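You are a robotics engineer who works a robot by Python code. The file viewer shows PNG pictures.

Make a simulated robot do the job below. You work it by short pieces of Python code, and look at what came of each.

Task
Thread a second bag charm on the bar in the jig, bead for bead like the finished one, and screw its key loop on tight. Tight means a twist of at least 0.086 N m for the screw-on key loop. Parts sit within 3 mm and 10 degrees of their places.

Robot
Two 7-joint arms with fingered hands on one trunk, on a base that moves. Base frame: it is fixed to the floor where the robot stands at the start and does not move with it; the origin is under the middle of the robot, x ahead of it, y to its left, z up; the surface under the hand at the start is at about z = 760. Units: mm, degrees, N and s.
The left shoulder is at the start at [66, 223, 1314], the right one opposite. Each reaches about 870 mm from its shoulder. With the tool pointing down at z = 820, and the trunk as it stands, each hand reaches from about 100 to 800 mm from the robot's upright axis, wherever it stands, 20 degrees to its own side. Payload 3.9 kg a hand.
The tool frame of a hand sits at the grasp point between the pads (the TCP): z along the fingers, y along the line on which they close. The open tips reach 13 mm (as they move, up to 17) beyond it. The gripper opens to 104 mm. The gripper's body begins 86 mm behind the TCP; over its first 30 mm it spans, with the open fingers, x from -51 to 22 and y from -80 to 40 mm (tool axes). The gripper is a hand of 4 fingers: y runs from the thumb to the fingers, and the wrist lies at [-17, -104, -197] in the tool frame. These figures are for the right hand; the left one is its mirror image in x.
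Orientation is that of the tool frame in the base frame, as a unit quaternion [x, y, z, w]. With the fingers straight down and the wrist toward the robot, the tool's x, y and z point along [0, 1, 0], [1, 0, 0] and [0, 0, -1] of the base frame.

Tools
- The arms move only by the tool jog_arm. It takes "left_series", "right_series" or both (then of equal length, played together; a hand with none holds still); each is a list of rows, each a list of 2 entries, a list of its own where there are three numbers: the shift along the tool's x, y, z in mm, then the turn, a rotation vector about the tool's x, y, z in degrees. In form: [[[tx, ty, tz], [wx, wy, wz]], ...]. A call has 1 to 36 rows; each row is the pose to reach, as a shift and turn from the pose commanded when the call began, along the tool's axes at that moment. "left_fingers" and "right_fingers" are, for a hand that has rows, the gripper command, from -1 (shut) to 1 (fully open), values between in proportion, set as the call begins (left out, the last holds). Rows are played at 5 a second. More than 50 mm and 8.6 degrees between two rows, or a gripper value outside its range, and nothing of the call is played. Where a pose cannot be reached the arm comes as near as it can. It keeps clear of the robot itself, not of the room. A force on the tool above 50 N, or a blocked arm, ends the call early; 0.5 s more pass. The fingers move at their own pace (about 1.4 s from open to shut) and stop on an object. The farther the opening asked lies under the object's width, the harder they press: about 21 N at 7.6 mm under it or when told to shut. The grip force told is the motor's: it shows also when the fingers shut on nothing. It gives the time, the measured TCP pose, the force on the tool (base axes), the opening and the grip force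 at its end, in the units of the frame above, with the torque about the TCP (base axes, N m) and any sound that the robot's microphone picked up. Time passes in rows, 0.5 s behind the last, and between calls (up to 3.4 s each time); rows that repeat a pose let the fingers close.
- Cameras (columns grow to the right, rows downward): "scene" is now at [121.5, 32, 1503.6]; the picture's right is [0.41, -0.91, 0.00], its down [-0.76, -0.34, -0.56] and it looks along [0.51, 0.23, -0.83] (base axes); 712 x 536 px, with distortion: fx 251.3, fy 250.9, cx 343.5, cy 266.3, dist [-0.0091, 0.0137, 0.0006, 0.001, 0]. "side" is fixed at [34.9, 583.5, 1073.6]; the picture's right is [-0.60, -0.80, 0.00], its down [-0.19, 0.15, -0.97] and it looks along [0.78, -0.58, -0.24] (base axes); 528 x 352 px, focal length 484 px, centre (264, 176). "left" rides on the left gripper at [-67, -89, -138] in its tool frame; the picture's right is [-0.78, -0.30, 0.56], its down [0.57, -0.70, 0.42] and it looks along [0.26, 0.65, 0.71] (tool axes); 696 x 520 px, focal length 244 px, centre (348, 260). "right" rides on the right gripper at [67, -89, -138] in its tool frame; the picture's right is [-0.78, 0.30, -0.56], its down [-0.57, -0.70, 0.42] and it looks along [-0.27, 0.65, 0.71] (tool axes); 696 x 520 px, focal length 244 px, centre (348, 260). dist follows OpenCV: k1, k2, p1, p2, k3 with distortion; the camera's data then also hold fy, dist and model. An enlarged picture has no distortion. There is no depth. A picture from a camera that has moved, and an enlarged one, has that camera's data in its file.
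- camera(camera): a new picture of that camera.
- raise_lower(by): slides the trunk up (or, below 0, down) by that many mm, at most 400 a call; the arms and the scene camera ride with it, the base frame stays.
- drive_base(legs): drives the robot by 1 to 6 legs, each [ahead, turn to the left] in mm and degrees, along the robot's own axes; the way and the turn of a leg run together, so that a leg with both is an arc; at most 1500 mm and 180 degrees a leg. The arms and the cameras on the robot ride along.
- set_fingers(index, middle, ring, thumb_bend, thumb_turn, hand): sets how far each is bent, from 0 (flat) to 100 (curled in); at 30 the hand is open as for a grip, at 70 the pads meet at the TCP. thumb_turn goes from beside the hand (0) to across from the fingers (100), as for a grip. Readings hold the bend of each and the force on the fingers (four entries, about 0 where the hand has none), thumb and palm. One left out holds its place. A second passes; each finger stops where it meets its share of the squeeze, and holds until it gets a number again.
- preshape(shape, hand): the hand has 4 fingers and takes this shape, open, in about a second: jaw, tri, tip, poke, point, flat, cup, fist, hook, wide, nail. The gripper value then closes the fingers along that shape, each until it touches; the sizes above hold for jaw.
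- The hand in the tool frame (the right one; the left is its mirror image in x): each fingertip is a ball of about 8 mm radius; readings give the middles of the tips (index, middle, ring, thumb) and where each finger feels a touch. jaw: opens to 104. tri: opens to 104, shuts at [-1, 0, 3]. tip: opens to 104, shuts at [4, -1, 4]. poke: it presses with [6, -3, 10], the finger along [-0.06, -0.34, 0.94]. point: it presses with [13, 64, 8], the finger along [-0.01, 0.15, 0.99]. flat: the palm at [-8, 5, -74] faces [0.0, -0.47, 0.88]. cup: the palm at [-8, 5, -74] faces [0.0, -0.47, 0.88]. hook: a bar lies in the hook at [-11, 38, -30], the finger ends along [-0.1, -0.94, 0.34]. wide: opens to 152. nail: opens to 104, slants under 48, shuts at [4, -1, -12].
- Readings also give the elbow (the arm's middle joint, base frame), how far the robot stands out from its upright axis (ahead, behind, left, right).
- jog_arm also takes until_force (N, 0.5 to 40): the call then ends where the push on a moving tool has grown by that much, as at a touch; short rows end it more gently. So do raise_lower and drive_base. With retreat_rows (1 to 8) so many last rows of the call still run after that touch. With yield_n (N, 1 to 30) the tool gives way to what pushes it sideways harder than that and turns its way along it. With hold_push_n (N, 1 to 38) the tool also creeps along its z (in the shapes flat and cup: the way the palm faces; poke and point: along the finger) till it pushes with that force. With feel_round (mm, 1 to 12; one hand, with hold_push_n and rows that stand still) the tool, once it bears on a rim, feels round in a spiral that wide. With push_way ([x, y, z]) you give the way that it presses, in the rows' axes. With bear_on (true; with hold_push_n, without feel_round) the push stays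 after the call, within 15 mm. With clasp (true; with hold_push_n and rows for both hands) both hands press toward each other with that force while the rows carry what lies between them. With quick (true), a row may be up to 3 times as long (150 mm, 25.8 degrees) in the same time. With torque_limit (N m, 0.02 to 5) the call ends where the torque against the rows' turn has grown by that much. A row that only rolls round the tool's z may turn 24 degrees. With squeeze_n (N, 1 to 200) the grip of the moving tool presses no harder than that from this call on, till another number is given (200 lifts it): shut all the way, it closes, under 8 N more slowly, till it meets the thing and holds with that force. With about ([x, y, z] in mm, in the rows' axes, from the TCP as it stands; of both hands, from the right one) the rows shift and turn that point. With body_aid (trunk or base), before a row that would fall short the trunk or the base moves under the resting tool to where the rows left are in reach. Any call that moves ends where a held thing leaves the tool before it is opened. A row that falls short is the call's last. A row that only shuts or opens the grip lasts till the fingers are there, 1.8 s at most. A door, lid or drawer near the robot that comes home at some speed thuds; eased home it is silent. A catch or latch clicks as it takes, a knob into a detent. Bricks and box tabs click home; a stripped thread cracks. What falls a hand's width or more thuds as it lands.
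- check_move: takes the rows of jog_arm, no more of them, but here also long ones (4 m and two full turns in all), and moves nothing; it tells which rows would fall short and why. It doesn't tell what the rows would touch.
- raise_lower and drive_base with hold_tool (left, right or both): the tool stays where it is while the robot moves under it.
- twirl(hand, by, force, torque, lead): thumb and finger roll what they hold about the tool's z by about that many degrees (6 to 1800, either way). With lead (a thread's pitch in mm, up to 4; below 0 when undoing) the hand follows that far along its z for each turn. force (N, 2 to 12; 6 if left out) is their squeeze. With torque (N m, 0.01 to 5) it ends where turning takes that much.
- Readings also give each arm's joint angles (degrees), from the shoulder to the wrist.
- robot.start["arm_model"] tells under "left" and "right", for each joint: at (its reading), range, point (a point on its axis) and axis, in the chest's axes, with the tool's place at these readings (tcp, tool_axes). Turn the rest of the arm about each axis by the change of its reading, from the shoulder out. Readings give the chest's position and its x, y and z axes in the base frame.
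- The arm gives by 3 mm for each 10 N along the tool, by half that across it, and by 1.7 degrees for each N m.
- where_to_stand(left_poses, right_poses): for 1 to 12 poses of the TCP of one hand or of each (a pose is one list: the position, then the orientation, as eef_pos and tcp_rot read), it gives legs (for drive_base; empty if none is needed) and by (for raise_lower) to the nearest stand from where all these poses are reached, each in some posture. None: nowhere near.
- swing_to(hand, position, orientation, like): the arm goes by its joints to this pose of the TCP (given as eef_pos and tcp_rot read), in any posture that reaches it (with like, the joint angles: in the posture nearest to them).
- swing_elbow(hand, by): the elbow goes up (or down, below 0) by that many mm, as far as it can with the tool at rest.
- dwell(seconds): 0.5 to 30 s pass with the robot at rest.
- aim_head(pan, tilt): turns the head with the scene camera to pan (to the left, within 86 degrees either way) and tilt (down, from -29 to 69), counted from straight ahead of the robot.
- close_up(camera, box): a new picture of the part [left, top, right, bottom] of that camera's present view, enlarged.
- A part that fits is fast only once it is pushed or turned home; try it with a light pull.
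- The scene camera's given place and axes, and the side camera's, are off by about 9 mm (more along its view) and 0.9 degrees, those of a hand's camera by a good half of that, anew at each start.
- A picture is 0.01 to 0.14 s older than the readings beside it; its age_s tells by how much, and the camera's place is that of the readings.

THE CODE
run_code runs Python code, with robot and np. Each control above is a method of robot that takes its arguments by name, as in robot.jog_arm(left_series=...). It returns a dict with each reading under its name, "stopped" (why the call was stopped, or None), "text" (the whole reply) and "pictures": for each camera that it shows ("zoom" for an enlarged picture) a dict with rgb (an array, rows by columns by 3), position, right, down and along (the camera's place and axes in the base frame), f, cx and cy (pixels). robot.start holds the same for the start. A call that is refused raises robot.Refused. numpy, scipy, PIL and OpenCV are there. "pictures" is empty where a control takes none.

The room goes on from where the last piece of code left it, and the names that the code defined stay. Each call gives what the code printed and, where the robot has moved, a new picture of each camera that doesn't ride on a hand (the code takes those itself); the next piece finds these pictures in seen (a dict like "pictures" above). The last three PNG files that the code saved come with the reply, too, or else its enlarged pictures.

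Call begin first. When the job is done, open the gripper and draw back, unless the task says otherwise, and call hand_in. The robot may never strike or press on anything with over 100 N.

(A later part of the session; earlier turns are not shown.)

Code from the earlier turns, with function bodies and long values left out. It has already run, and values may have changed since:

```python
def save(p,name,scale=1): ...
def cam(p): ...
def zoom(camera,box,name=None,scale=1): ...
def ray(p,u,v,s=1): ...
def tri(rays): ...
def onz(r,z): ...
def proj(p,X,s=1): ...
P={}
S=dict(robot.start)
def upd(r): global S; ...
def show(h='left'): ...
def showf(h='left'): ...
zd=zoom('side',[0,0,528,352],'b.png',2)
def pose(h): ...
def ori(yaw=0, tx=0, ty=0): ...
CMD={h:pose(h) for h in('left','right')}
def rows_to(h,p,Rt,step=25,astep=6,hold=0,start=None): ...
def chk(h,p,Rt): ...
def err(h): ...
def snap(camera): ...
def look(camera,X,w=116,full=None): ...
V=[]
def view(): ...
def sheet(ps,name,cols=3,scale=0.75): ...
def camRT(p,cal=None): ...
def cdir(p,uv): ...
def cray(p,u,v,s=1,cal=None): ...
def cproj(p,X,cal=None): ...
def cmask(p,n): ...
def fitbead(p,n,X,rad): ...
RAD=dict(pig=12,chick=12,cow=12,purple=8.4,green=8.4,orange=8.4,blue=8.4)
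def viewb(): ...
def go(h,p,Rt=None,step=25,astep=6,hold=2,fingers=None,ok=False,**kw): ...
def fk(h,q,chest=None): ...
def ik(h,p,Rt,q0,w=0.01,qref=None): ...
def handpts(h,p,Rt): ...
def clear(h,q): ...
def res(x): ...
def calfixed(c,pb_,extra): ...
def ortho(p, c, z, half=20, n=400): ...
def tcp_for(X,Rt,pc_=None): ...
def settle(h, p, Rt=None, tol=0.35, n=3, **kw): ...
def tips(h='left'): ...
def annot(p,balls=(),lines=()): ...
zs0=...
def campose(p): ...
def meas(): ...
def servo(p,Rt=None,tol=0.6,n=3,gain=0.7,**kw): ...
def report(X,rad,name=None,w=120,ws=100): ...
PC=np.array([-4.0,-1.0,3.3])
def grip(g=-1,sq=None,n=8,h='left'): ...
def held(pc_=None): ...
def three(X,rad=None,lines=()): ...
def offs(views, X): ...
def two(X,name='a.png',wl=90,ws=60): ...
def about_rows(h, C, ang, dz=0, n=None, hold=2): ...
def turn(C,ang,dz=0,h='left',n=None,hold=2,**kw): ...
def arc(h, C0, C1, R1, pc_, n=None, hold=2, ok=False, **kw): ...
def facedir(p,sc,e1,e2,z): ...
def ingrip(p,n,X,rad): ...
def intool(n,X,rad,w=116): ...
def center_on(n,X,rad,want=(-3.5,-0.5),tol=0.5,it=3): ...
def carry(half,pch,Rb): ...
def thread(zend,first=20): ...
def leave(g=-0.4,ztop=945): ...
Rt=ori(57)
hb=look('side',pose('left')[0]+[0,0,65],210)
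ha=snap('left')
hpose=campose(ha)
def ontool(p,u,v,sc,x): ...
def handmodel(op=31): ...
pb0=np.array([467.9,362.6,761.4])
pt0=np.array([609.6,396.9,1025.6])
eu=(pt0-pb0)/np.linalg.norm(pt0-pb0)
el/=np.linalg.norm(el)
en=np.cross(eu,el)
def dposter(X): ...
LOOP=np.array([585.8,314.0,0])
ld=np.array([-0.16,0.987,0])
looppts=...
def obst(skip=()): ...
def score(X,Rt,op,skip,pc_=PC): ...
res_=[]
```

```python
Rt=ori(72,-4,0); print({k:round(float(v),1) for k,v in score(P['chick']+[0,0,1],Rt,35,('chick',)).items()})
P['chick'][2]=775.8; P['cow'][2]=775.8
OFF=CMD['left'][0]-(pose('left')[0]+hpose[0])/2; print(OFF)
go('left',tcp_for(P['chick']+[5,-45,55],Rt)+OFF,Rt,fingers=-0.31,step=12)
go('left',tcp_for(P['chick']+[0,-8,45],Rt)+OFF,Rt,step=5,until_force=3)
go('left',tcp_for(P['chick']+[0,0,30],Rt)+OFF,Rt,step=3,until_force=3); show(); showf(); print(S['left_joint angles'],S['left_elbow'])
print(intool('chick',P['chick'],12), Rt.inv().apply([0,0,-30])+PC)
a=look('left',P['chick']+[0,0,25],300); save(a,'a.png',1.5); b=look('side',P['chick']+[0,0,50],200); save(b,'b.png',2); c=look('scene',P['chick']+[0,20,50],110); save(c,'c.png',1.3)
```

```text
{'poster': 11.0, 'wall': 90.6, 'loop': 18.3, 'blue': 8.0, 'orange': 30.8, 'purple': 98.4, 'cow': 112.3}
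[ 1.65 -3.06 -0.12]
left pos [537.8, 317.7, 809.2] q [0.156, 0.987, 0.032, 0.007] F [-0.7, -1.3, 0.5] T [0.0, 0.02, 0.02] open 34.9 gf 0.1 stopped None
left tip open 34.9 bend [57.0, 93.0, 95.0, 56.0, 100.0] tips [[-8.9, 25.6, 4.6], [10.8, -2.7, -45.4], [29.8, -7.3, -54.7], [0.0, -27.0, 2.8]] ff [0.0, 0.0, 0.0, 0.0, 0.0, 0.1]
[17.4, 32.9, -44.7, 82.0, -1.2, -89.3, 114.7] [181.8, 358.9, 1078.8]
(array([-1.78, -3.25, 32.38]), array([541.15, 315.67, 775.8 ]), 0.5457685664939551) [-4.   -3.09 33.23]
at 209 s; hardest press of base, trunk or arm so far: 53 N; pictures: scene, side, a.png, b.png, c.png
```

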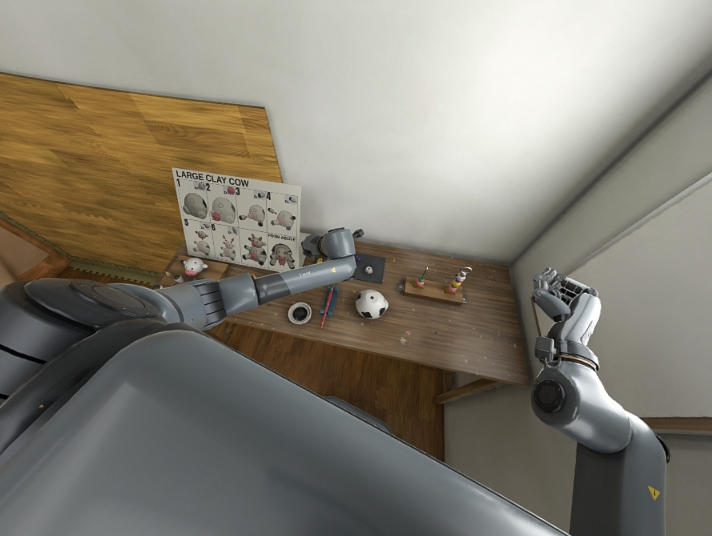

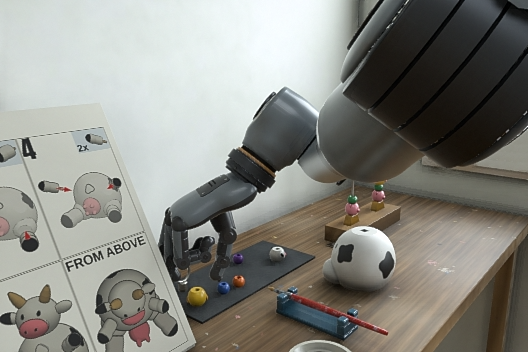

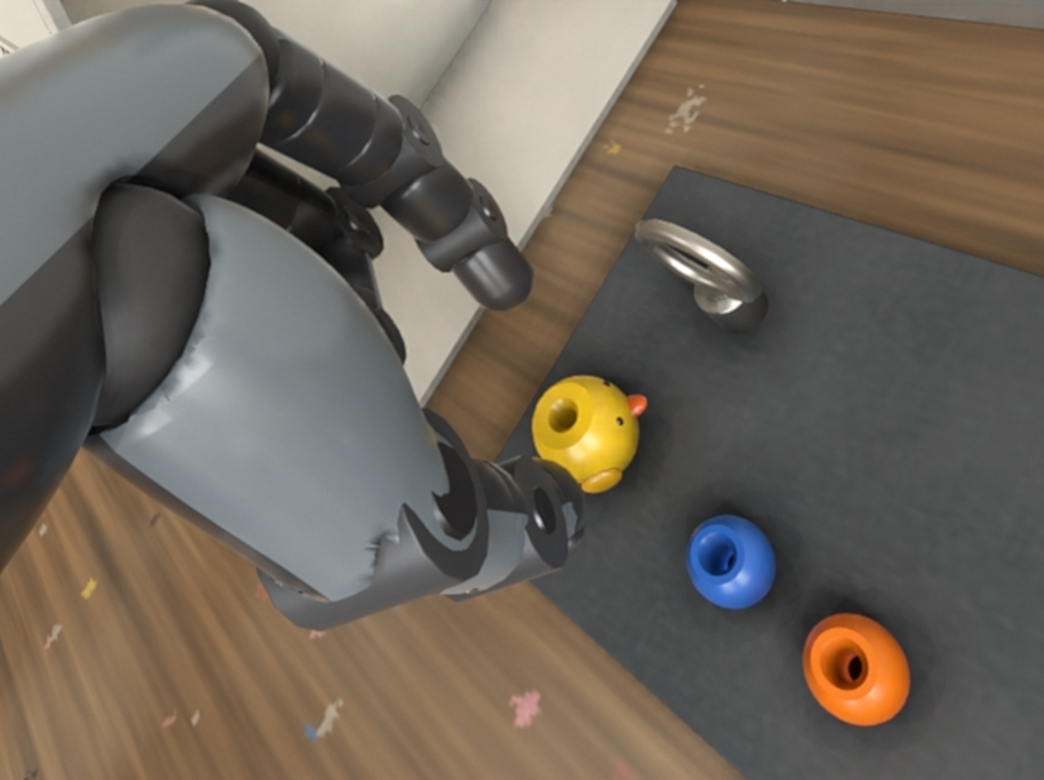

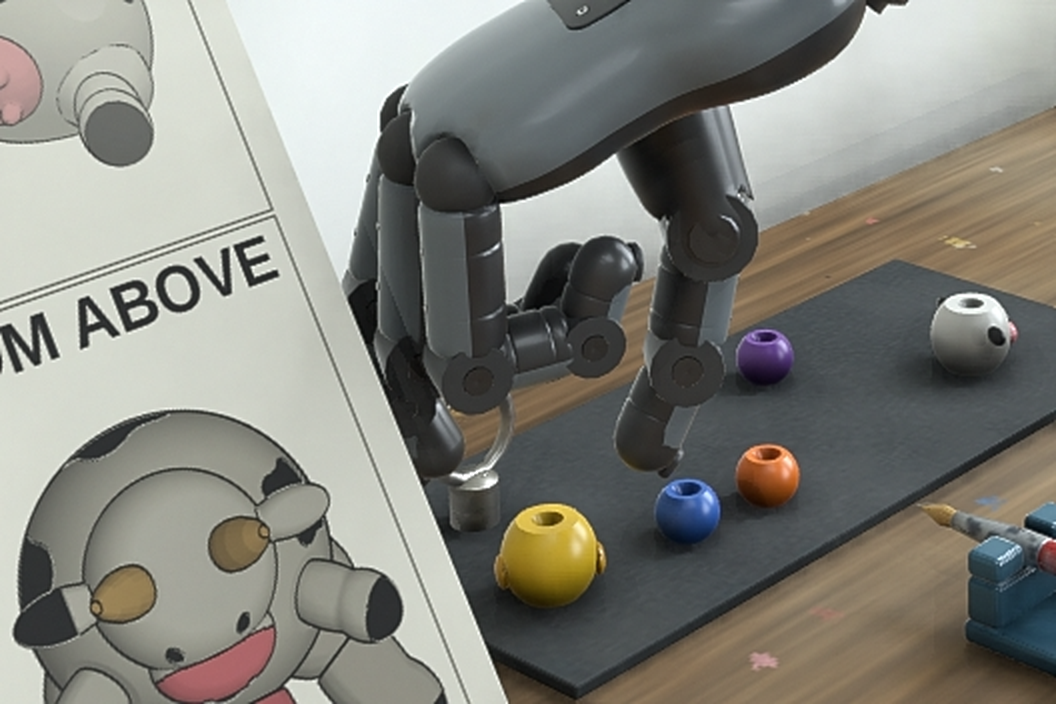

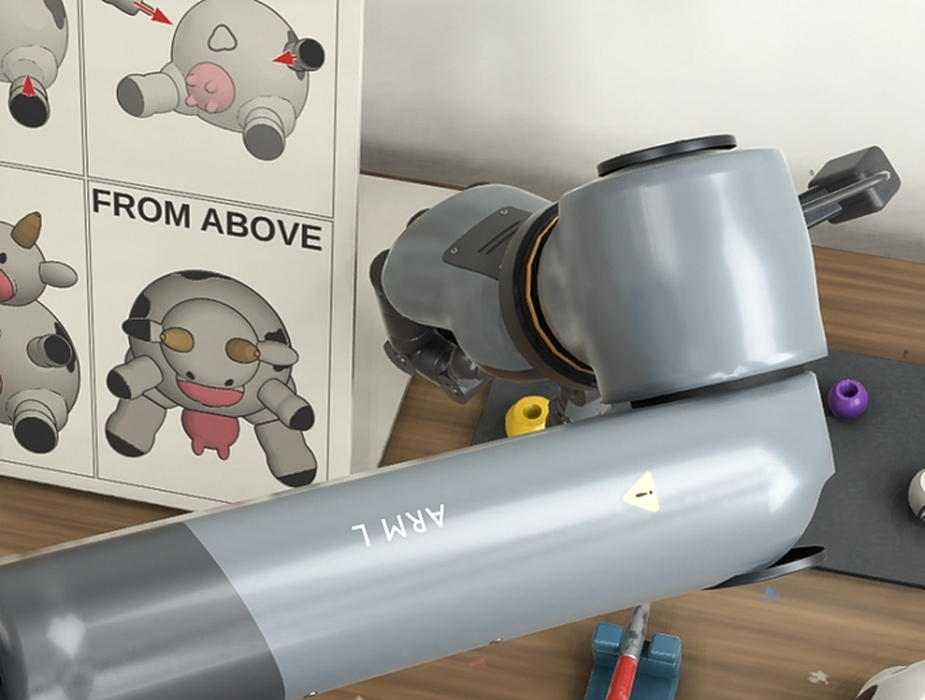

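```python
go('left',CMD['left'][0]+Rt.apply([1.5,0,0])+[0,0,-14],step=2,until_force=2.5); print(intool('chick',P['chick'],12))
r=go('left',CMD['left'][0]+[0,0,-13.5],step=1,until_force=2,ok=True,hold=3); show(); showf(); print(S.get('left_mean force'),meas()[0])
print(intool('chick',P['chick'],12))
a,b=report(P['chick'],12)
```

```text
(array([-4.  , -2.33, 19.06]), array([541.9 , 316.97, 775.8 ]), 0.5309882747068677)
left pos [537.8, 317.9, 780.4] q [0.156, 0.987, 0.032, 0.007] F [1.1, 0.7, -0.3] T [-0.03, 0.0, -0.03] open 34.9 gf 0.1 stopped None
left tip open 34.9 bend [57.0, 93.0, 95.0, 56.0, 100.0] tips [[-8.9, 25.6, 4.6], [10.8, -2.7, -45.4], [29.8, -7.3, -54.7], [0.0, -27.0, 2.8]] ff [0.0, 0.0, 0.0, 0.0, 0.0, 0.0]
[-0.01, -0.05, -0.12] [536.51 318.09 780.17]
(array([-4.92, -1.81,  4.27]), array([540.73, 315.13, 775.8 ]), 0.5981012658227848)
at 215 s; hardest press of base, trunk or arm so far: 53 N; pictures: scene, side, a.png, b.png
```

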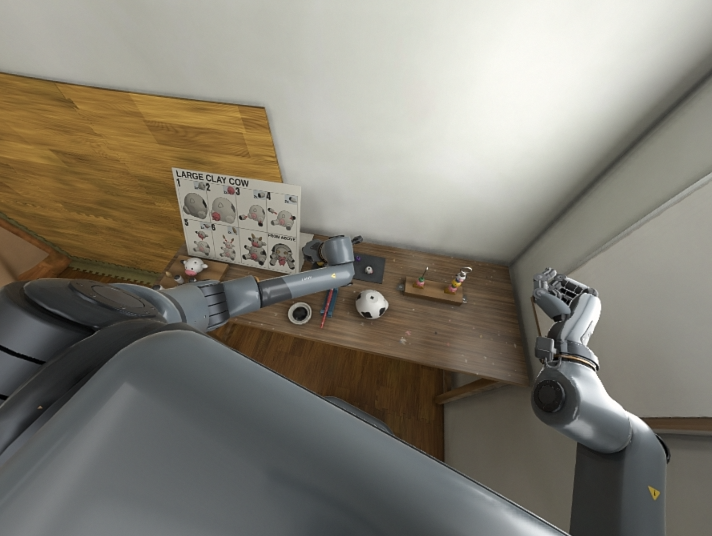

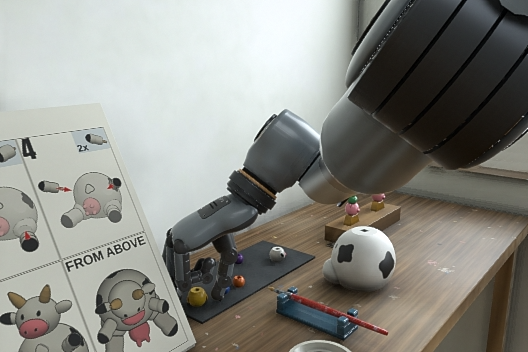

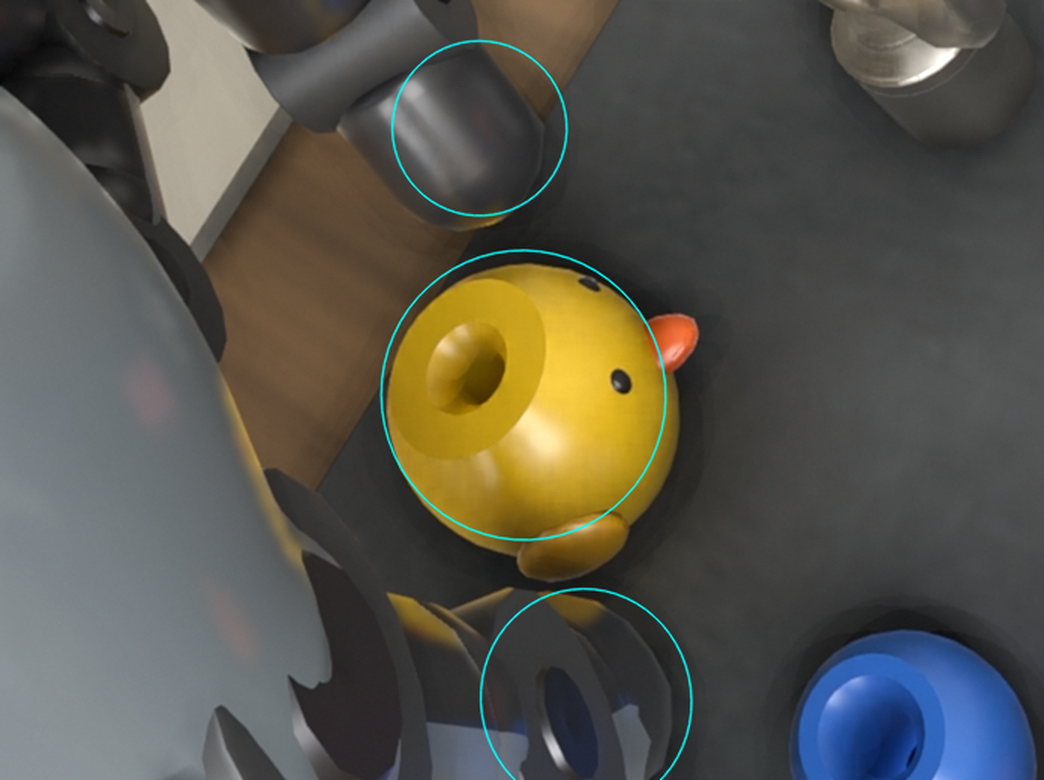

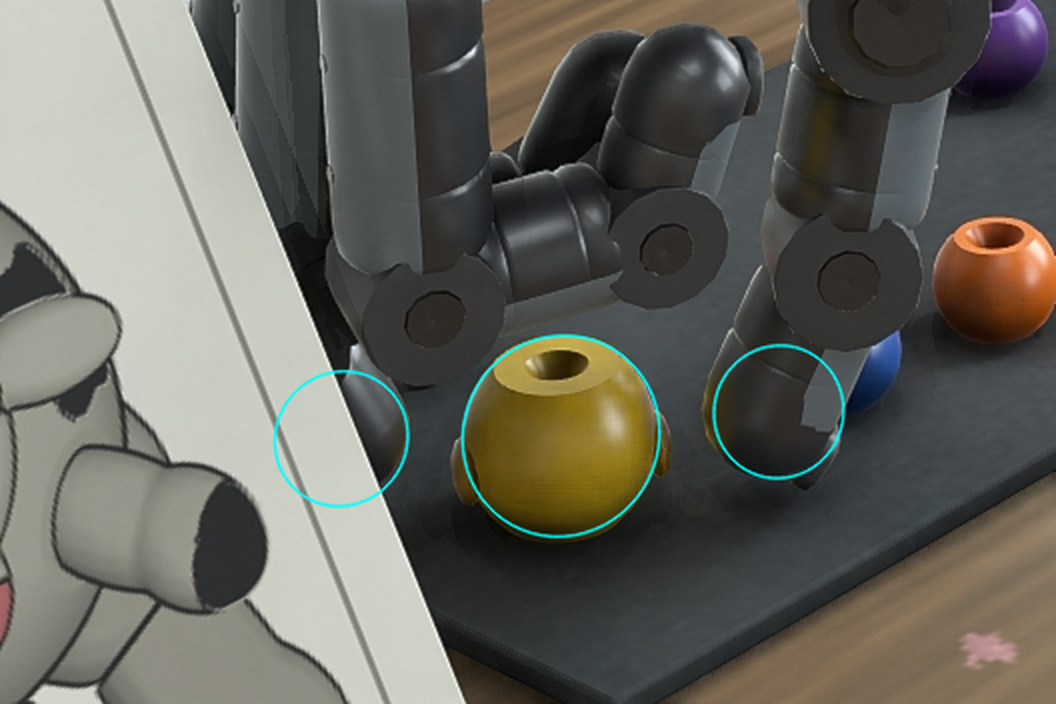

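```python
print(facedir(a,1.5,(590,283),(621,381),778.5))
go('left',CMD['left'][0]+Rt.apply([-1.1,-0.8,0]),hold=3); print(intool('chick',P['chick'],12))
r=grip(-1,4.5,10); show(); showf(); print(S.get('left_mean force'))
go('left',CMD['left'][0]+[0,-2,25],step=4); go('left',CMD['left'][0]+[0,-40,35],step=6); showf()
a,b=two(held())
```

```text
(np.float64(338.39554145443276), np.float64(158.3955414544328), np.float64(9.8), array([550.16, 312.3 , 778.5 ]))
(array([-3.21, -0.08,  5.68]), array([540.57, 317.91, 775.8 ]), 0.5321375186846039)
left pos [536.6, 317.3, 781.5] q [0.156, 0.987, 0.032, 0.007] F [0.7, -0.2, 1.2] T [-0.02, -0.01, 0.01] open 20.7 gf 4.6 stopped None
left tip open 20.7 bend [64.0, 98.0, 100.0, 61.0, 100.0] tips [[-8.1, 14.9, 4.1], [10.8, -2.7, -54.4], [30.1, -5.6, -60.8], [-0.7, -20.3, 2.6]] ff [3.3, 0.1, 0.1, 0.0, 3.3, 0.0]
[0.1, 0.19, 0.74]
left tip open 19.4 bend [65.0, 98.0, 99.0, 61.0, 100.0] tips [[-8.2, 13.6, 4.5], [11.0, -2.7, -52.8], [29.4, -6.4, -61.0], [0.3, -18.6, 2.1]] ff [2.3, 0.0, 0.0, 0.0, 2.0, 0.0]
at 223 s; hardest press of base, trunk or arm so far: 53 N; pictures: scene, side, a.png, b.png
```

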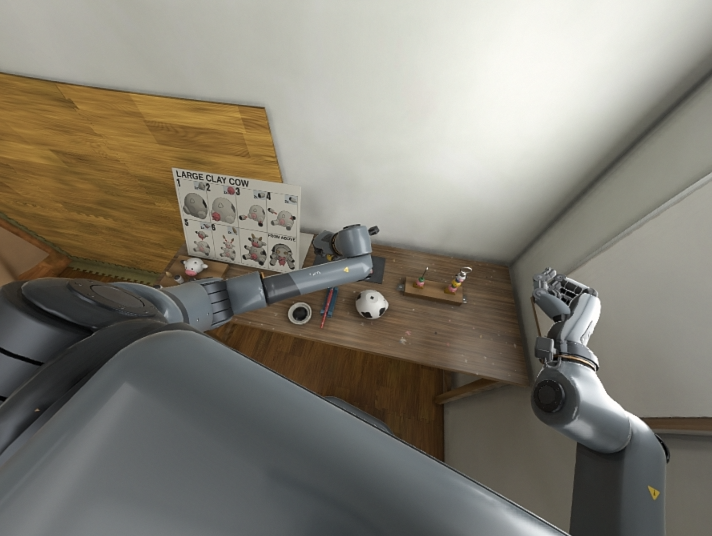

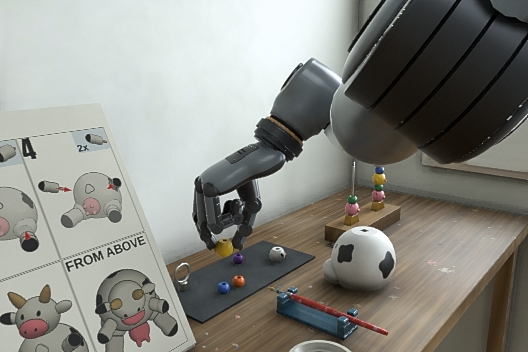

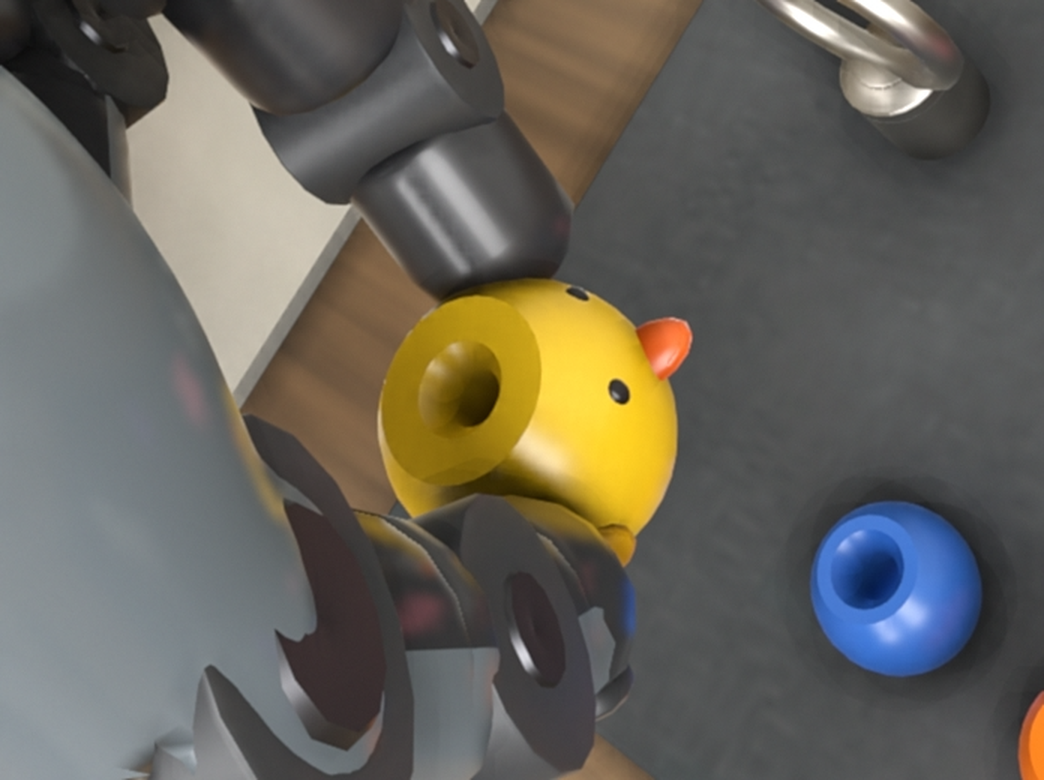

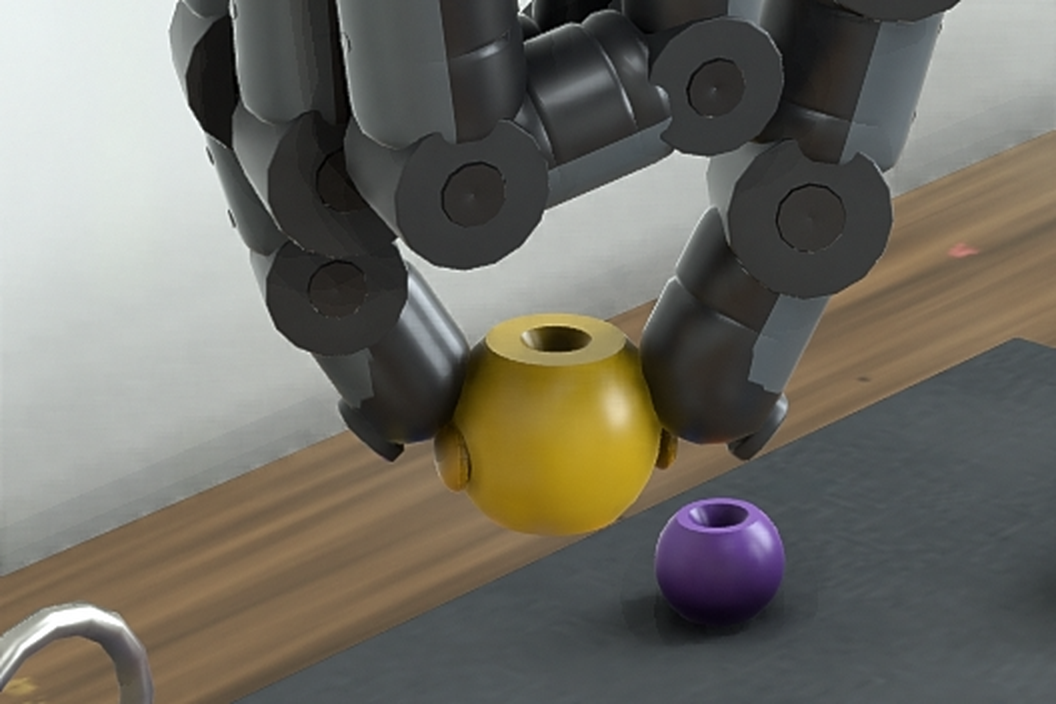

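```python
Xc,e=tri([cray(a,528,428,1.5),cray(b,558,427,2)]); hp,hr=campose(a); pch=hr.inv().apply(Xc-hp); print(Xc,e,pch)
Xs=np.array([590,243,775.8])
go('left',tcp_for(Xs+[0,0,25],Rt,pch)+OFF,Rt,step=6,hold=0); showf()
r=go('left',tcp_for(Xs+[0,0,-1.0],Rt,pch)+OFF,Rt,step=1.3,until_force=1.8,ok=True,hold=3); show(); showf(); print(S.get('left_mean force'),meas()[0])
a,b=two(Xs)
```

```text
[538.33 274.19 832.85] [0.25, 0.25] [-1.93 -1.57  8.45]
left tip open 17.9 bend [66.0, 97.0, 99.0, 62.0, 100.0] tips [[-8.2, 13.6, 4.5], [10.4, -3.2, -51.8], [29.4, -6.4, -61.0], [0.5, -18.6, 3.2]] ff [2.0, 0.0, 0.0, 0.1, 2.0, 0.0]
left pos [588.8, 243.7, 783.4] q [0.156, 0.987, 0.031, 0.007] F [0.2, -0.7, 0.5] T [-0.02, -0.01, -0.02] open 18.7 gf 2.9 stopped None
left tip open 18.7 bend [65.0, 97.0, 99.0, 62.0, 100.0] tips [[-8.2, 13.6, 4.5], [10.4, -3.2, -51.8], [29.4, -6.4, -61.0], [1.1, -18.0, 2.5]] ff [2.6, 0.0, 0.0, 0.0, 2.9, 0.1]
[-0.07, 0.29, 1.05] [590.87 244.88 782.18]
at 231 s; hardest press of base, trunk or arm so far: 53 N; pictures: scene, side, a.png, b.png
```

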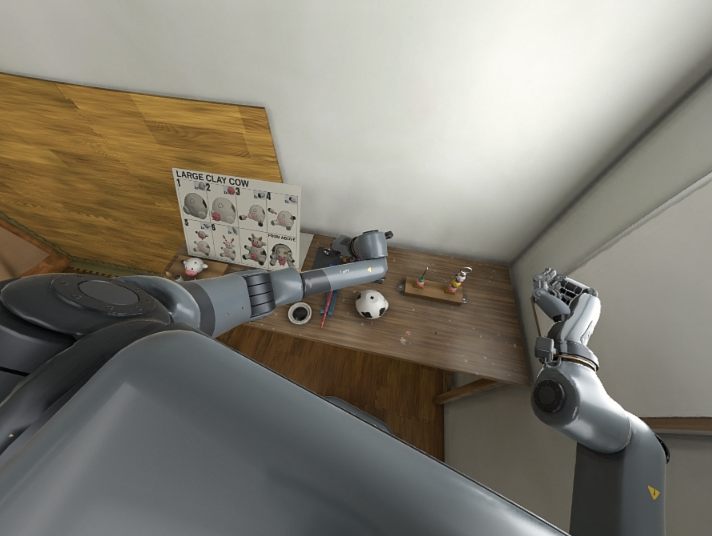

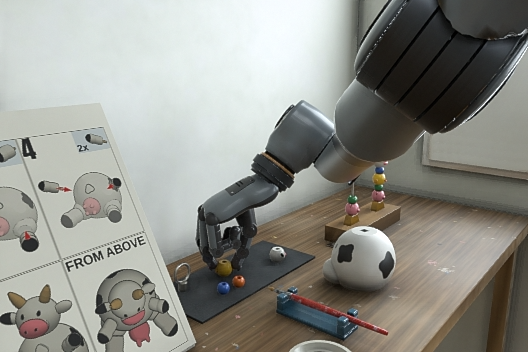

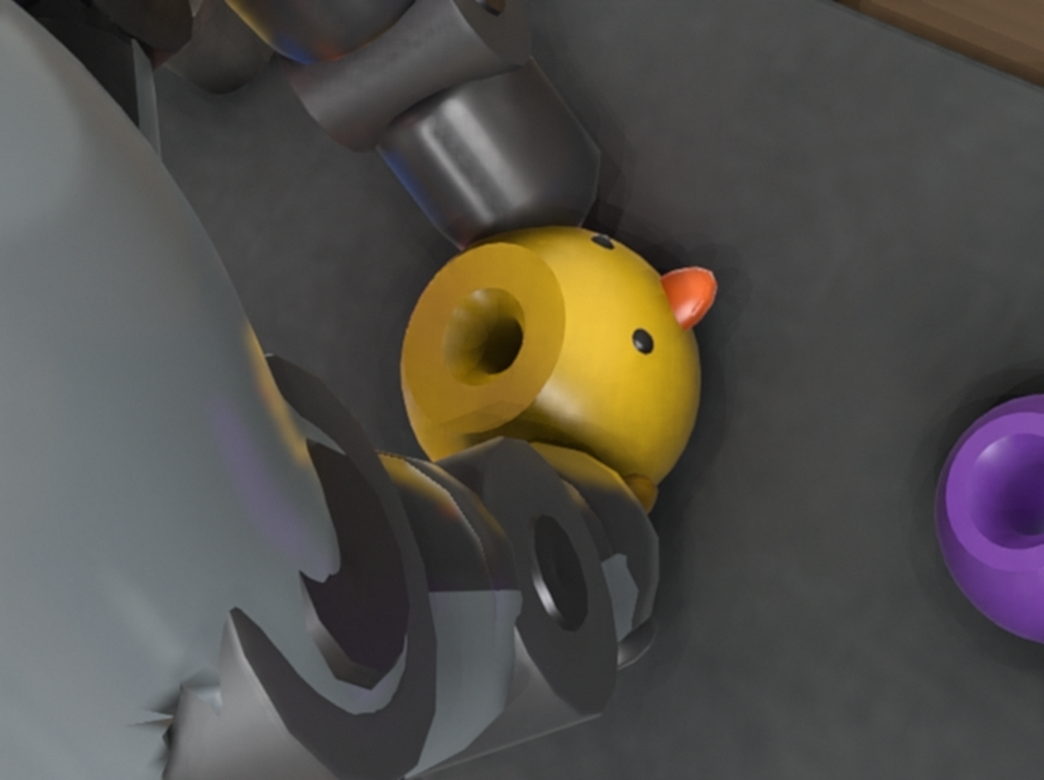

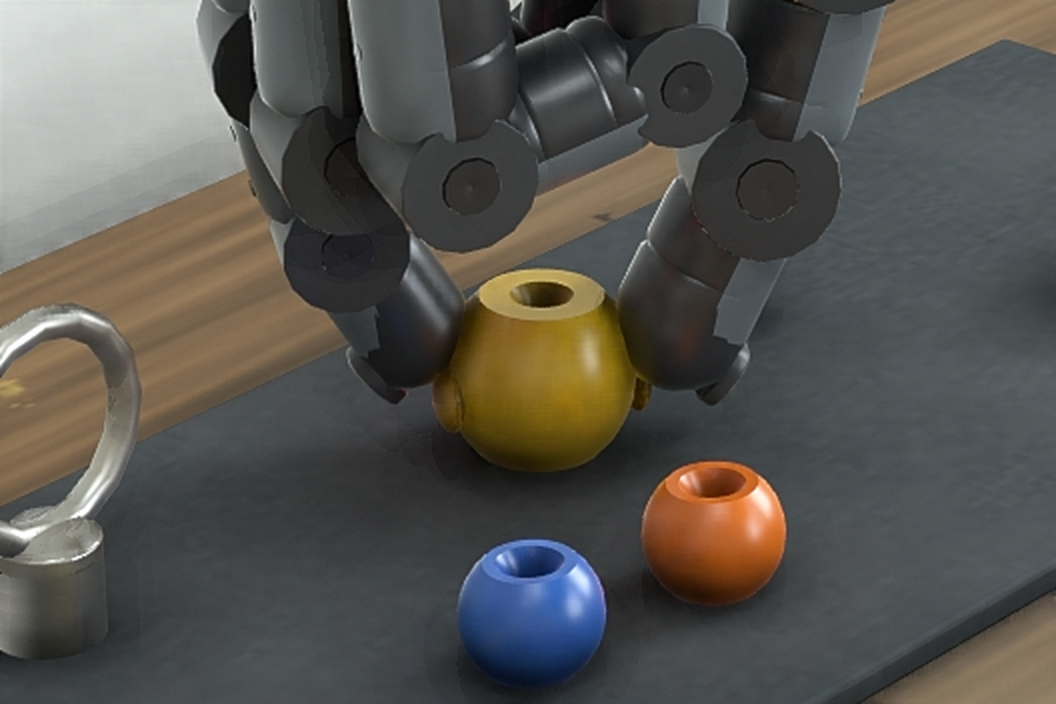

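```python
r=grip(-0.31,None,6); showf()
P['chick']=Xs.copy(); t,Xm,q=intool('chick',Xs,12); print(t,Xm,q); P['chick']=Xm
Rt=ori(72,-1,0)
arc('left',None,CMD['left'][0]+CMD['left'][1].apply(PC)+[0,0,-2],Rt,PC,until_force=2.5)
t=center_on('chick',P['chick'],12,want=(-3.8,-0.8),tol=0.8,it=2)
r=go('left',CMD['left'][0]+[0,0,-(t[2]-2.3)],step=0.7,until_force=2,ok=True,hold=3); show(); showf(); print(S.get('left_mean force'),meas()[0])
print(intool('chick',P['chick'],12))
a,b=report(P['chick'],12)
```

```text
left tip open 35.6 bend [57.0, 93.0, 95.0, 56.0, 100.0] tips [[-8.4, 24.8, 4.1], [11.4, -3.5, -46.5], [30.2, -6.9, -54.3], [-0.1, -26.8, 2.6]] ff [0.1, 0.1, 0.1, 0.0, 0.0, 0.0]
[-1.71 -0.58  8.24] [591.95 243.84 775.8 ] 0.45222929936305734
in tool [-2.74 -1.04  4.91] 0.43
in tool [-2.48 -0.55  4.92] 0.44
in tool [-3.76 -0.61  5.29] 0.44
left pos [588.1, 244.7, 779.0] q [0.156, 0.988, 0.01, 0.003] F [-0.1, 0.5, 0.4] T [0.0, -0.01, -0.02] open 35.6 gf 0.0 stopped None
left tip open 35.6 bend [57.0, 93.0, 95.0, 56.0, 100.0] tips [[-8.4, 24.8, 4.1], [11.4, -3.5, -46.5], [30.2, -6.9, -54.3], [-0.1, -26.8, 2.6]] ff [0.1, 0.0, 0.0, 0.0, 0.0, 0.0]
[-0.07, 0.07, -0.2] [588.38 244.31 779.21]
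(array([-3.57, -0.44,  3.41]), array([591.67, 242.85, 775.8 ]), 0.48442367601246106)
at 237 s; hardest press of base, trunk or arm so far: 53 N; pictures: scene, side, a.png, b.png
```

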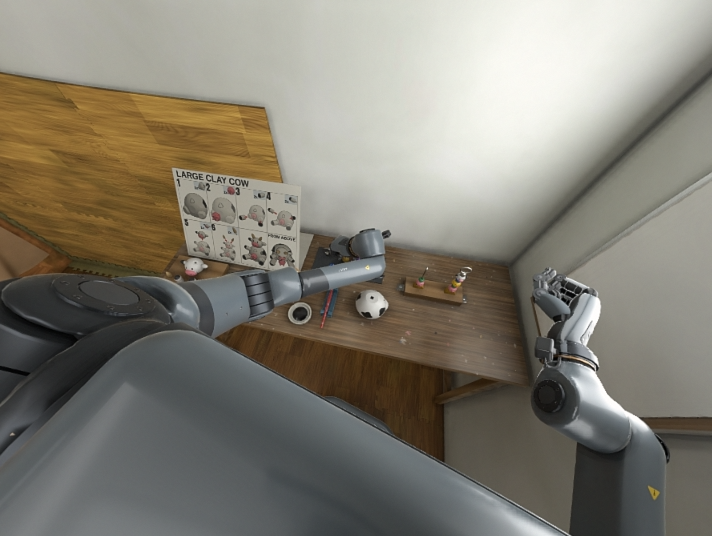

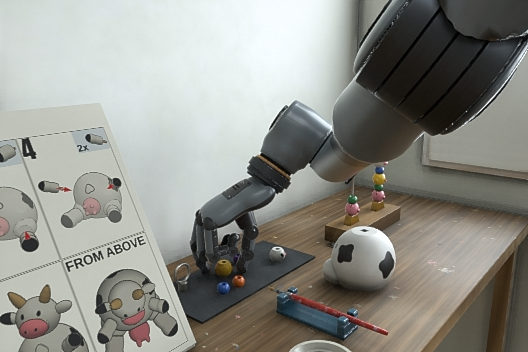

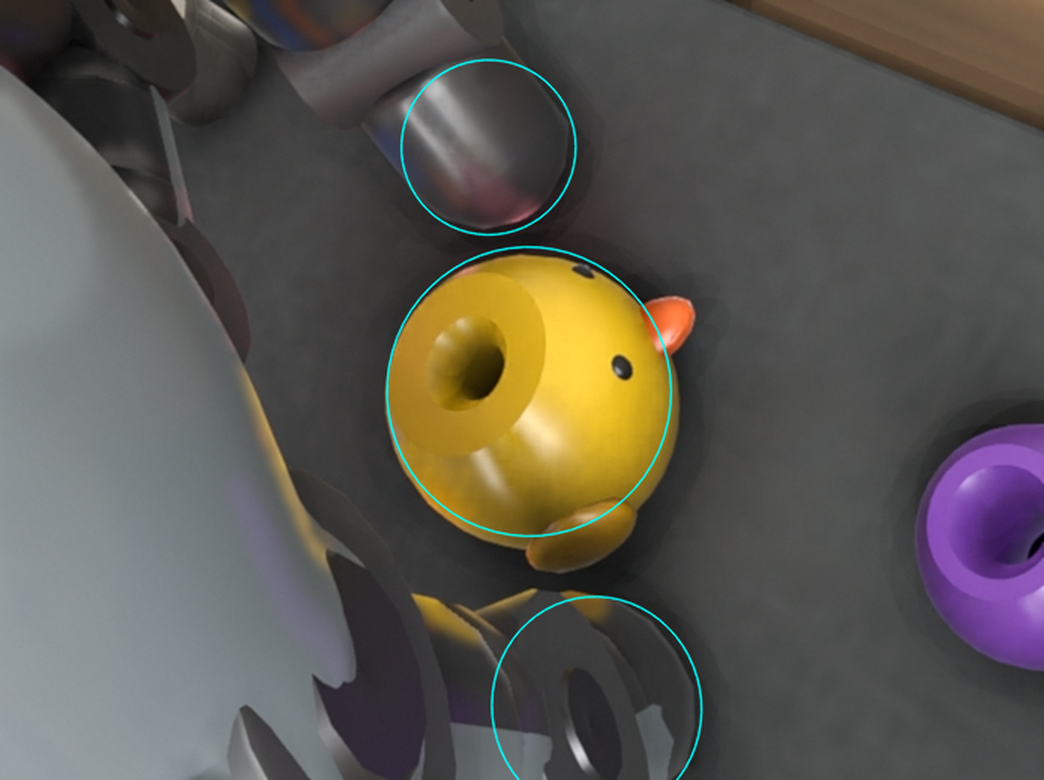

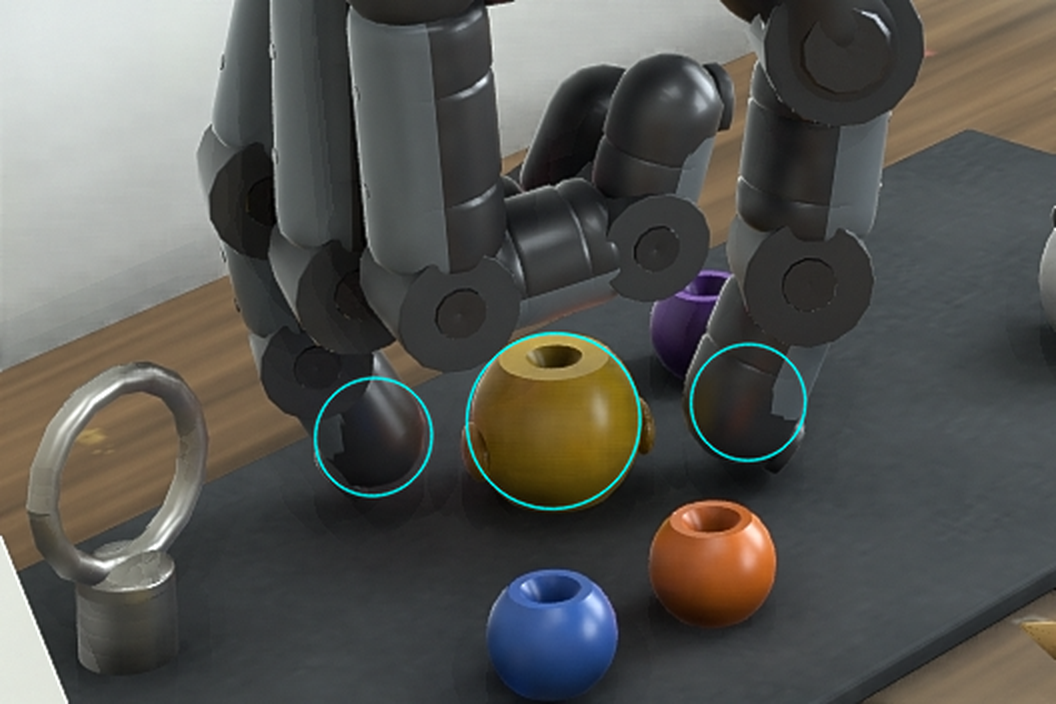

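```python
r=go('left',CMD['left'][0]+[0,0,-1.3],step=0.7,until_force=2,ok=True,hold=3); show(); print(S.get('left_mean force'),meas()[0])
r=grip(-1,4.5,10); show(); showf(); print(S.get('left_mean force'))
go('left',CMD['left'][0]+[0,0,12],step=3,hold=6); showf()
a,b=two(held())
```

```text
!! stopped/short: stopped in row 3 (left hand): the force on the tool changed by as much as was asked; the commanded pose now lies on the row's line, as far along as the tool got [589.  244.2 777.6] [588.59 242.15 776.88]
left pos [589.0, 244.2, 777.6] q [0.156, 0.988, 0.01, 0.003] F [0.8, 0.6, 1.6] T [-0.03, 0.02, -0.03] open 35.6 gf 0.0 stopped stopped in row 3 (left hand): the force on the tool changed by as much as was asked; the commanded pose now lies on the row's line, as far along as the tool got
[-0.07, 0.07, -0.2] [588.75 244.55 778.52]
left pos [589.1, 243.9, 777.9] q [0.156, 0.988, 0.01, 0.003] F [0.1, 0.1, 2.8] T [-0.01, -0.04, 0.04] open 20.7 gf 4.9 stopped None
left tip open 20.7 bend [62.0, 99.0, 100.0, 63.0, 100.0] tips [[-8.0, 17.0, 4.8], [10.2, -3.1, -54.1], [30.1, -6.5, -61.8], [0.7, -18.9, 2.9]] ff [5.0, 0.0, 0.1, 0.0, 6.1, 0.0]
[0.07, -0.42, 1.65]
left tip open 22.3 bend [62.0, 99.0, 100.0, 62.0, 100.0] tips [[-8.0, 17.0, 4.8], [10.2, -3.1, -54.1], [30.1, -6.5, -61.8], [-0.6, -19.2, 3.2]] ff [5.1, 0.0, 0.0, 0.0, 5.3, 0.0]
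at 243 s; hardest press of base, trunk or arm so far: 53 N; pictures: scene, side, a.png, b.png
```

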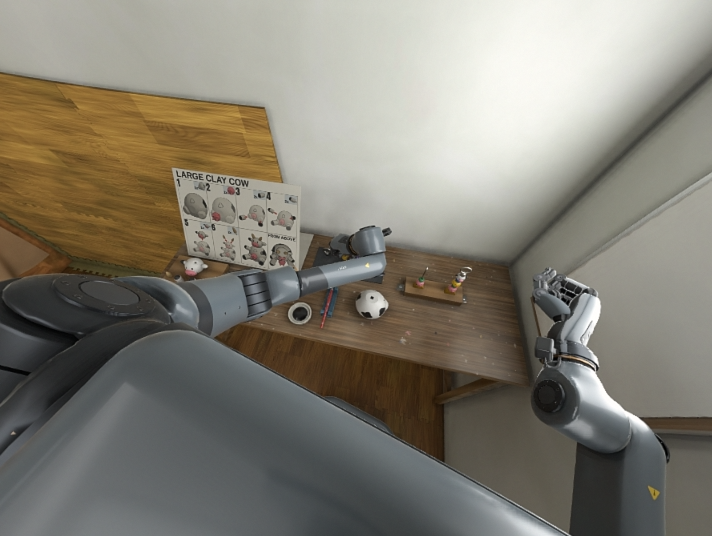

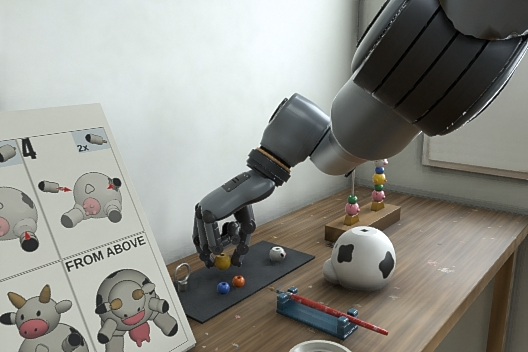

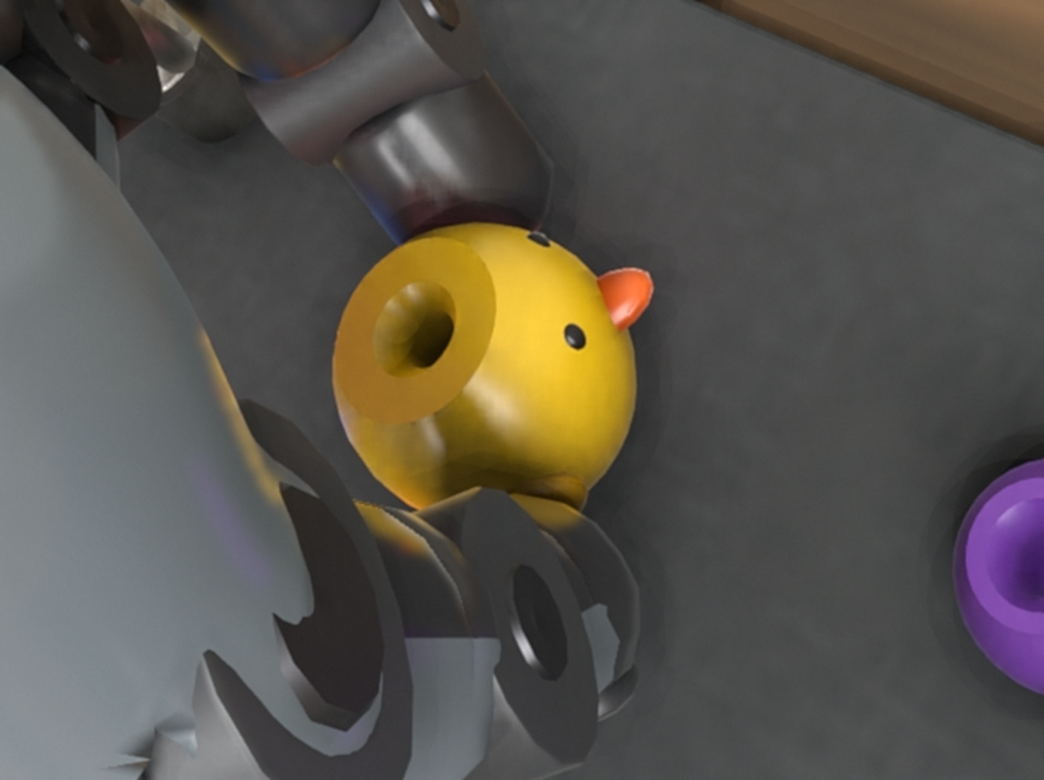

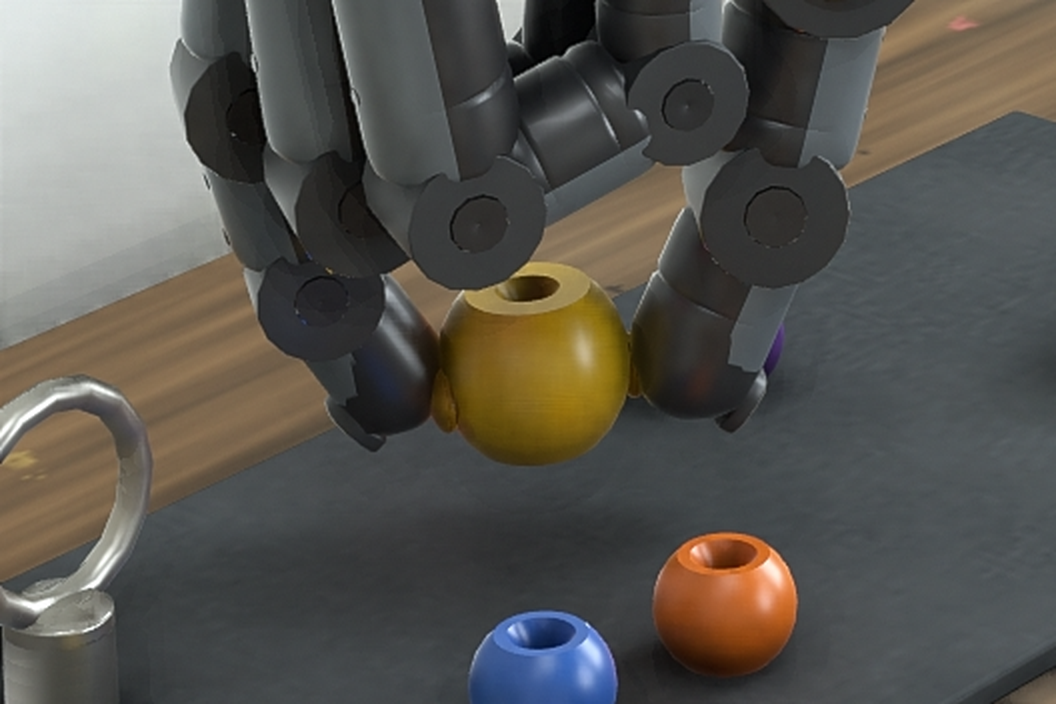

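```python
Xc,e=tri([cray(a,484,374,1.5),cray(b,534,370,2)]); Xt,e2=tri([cray(a,414,329,1.5),cray(b,527,288,2)]); hp,hr=campose(a); pch=hr.inv().apply(Xc-hp); ax=Xt-Xc; print(Xc,e,e2,pch,ax,np.degrees(np.arctan2(ax[:2],ax[2])))
print(facedir(a,1.5,(540,239),(574,336),Xc[2]+2.7))
Cb=np.array([585.0,-20.0,0])
a,b=carry(10,pch,ori(0,-1,0))
```

```text
[590.75 245.82 786.27] [0.04, 0.04] [0.14, 0.14] [-3.2   0.66  2.65] [ 0.52  0.1  10.52] [2.83 0.54]
(np.float64(339.5643593664577), np.float64(159.56435936645772), np.float64(9.5), array([600.48, 244.  , 788.97]))
left pos [584.2, -15.7, 920.0] q [0.707, 0.707, 0.009, 0.006] F [0.4, -1.2, 0.3] T [0.02, 0.01, 0.01] open 20.8 gf 5.1 stopped None
left tip open 20.8 bend [62.0, 99.0, 100.0, 63.0, 100.0] tips [[-8.0, 17.0, 4.8], [10.2, -3.1, -54.1], [30.1, -6.5, -61.8], [1.0, -19.6, 2.9]] ff [4.7, 0.0, 0.0, 0.1, 4.7, 0.0]
at 251 s; hardest press of base, trunk or arm so far: 53 N; pictures: scene, side, a.png, b.png
```

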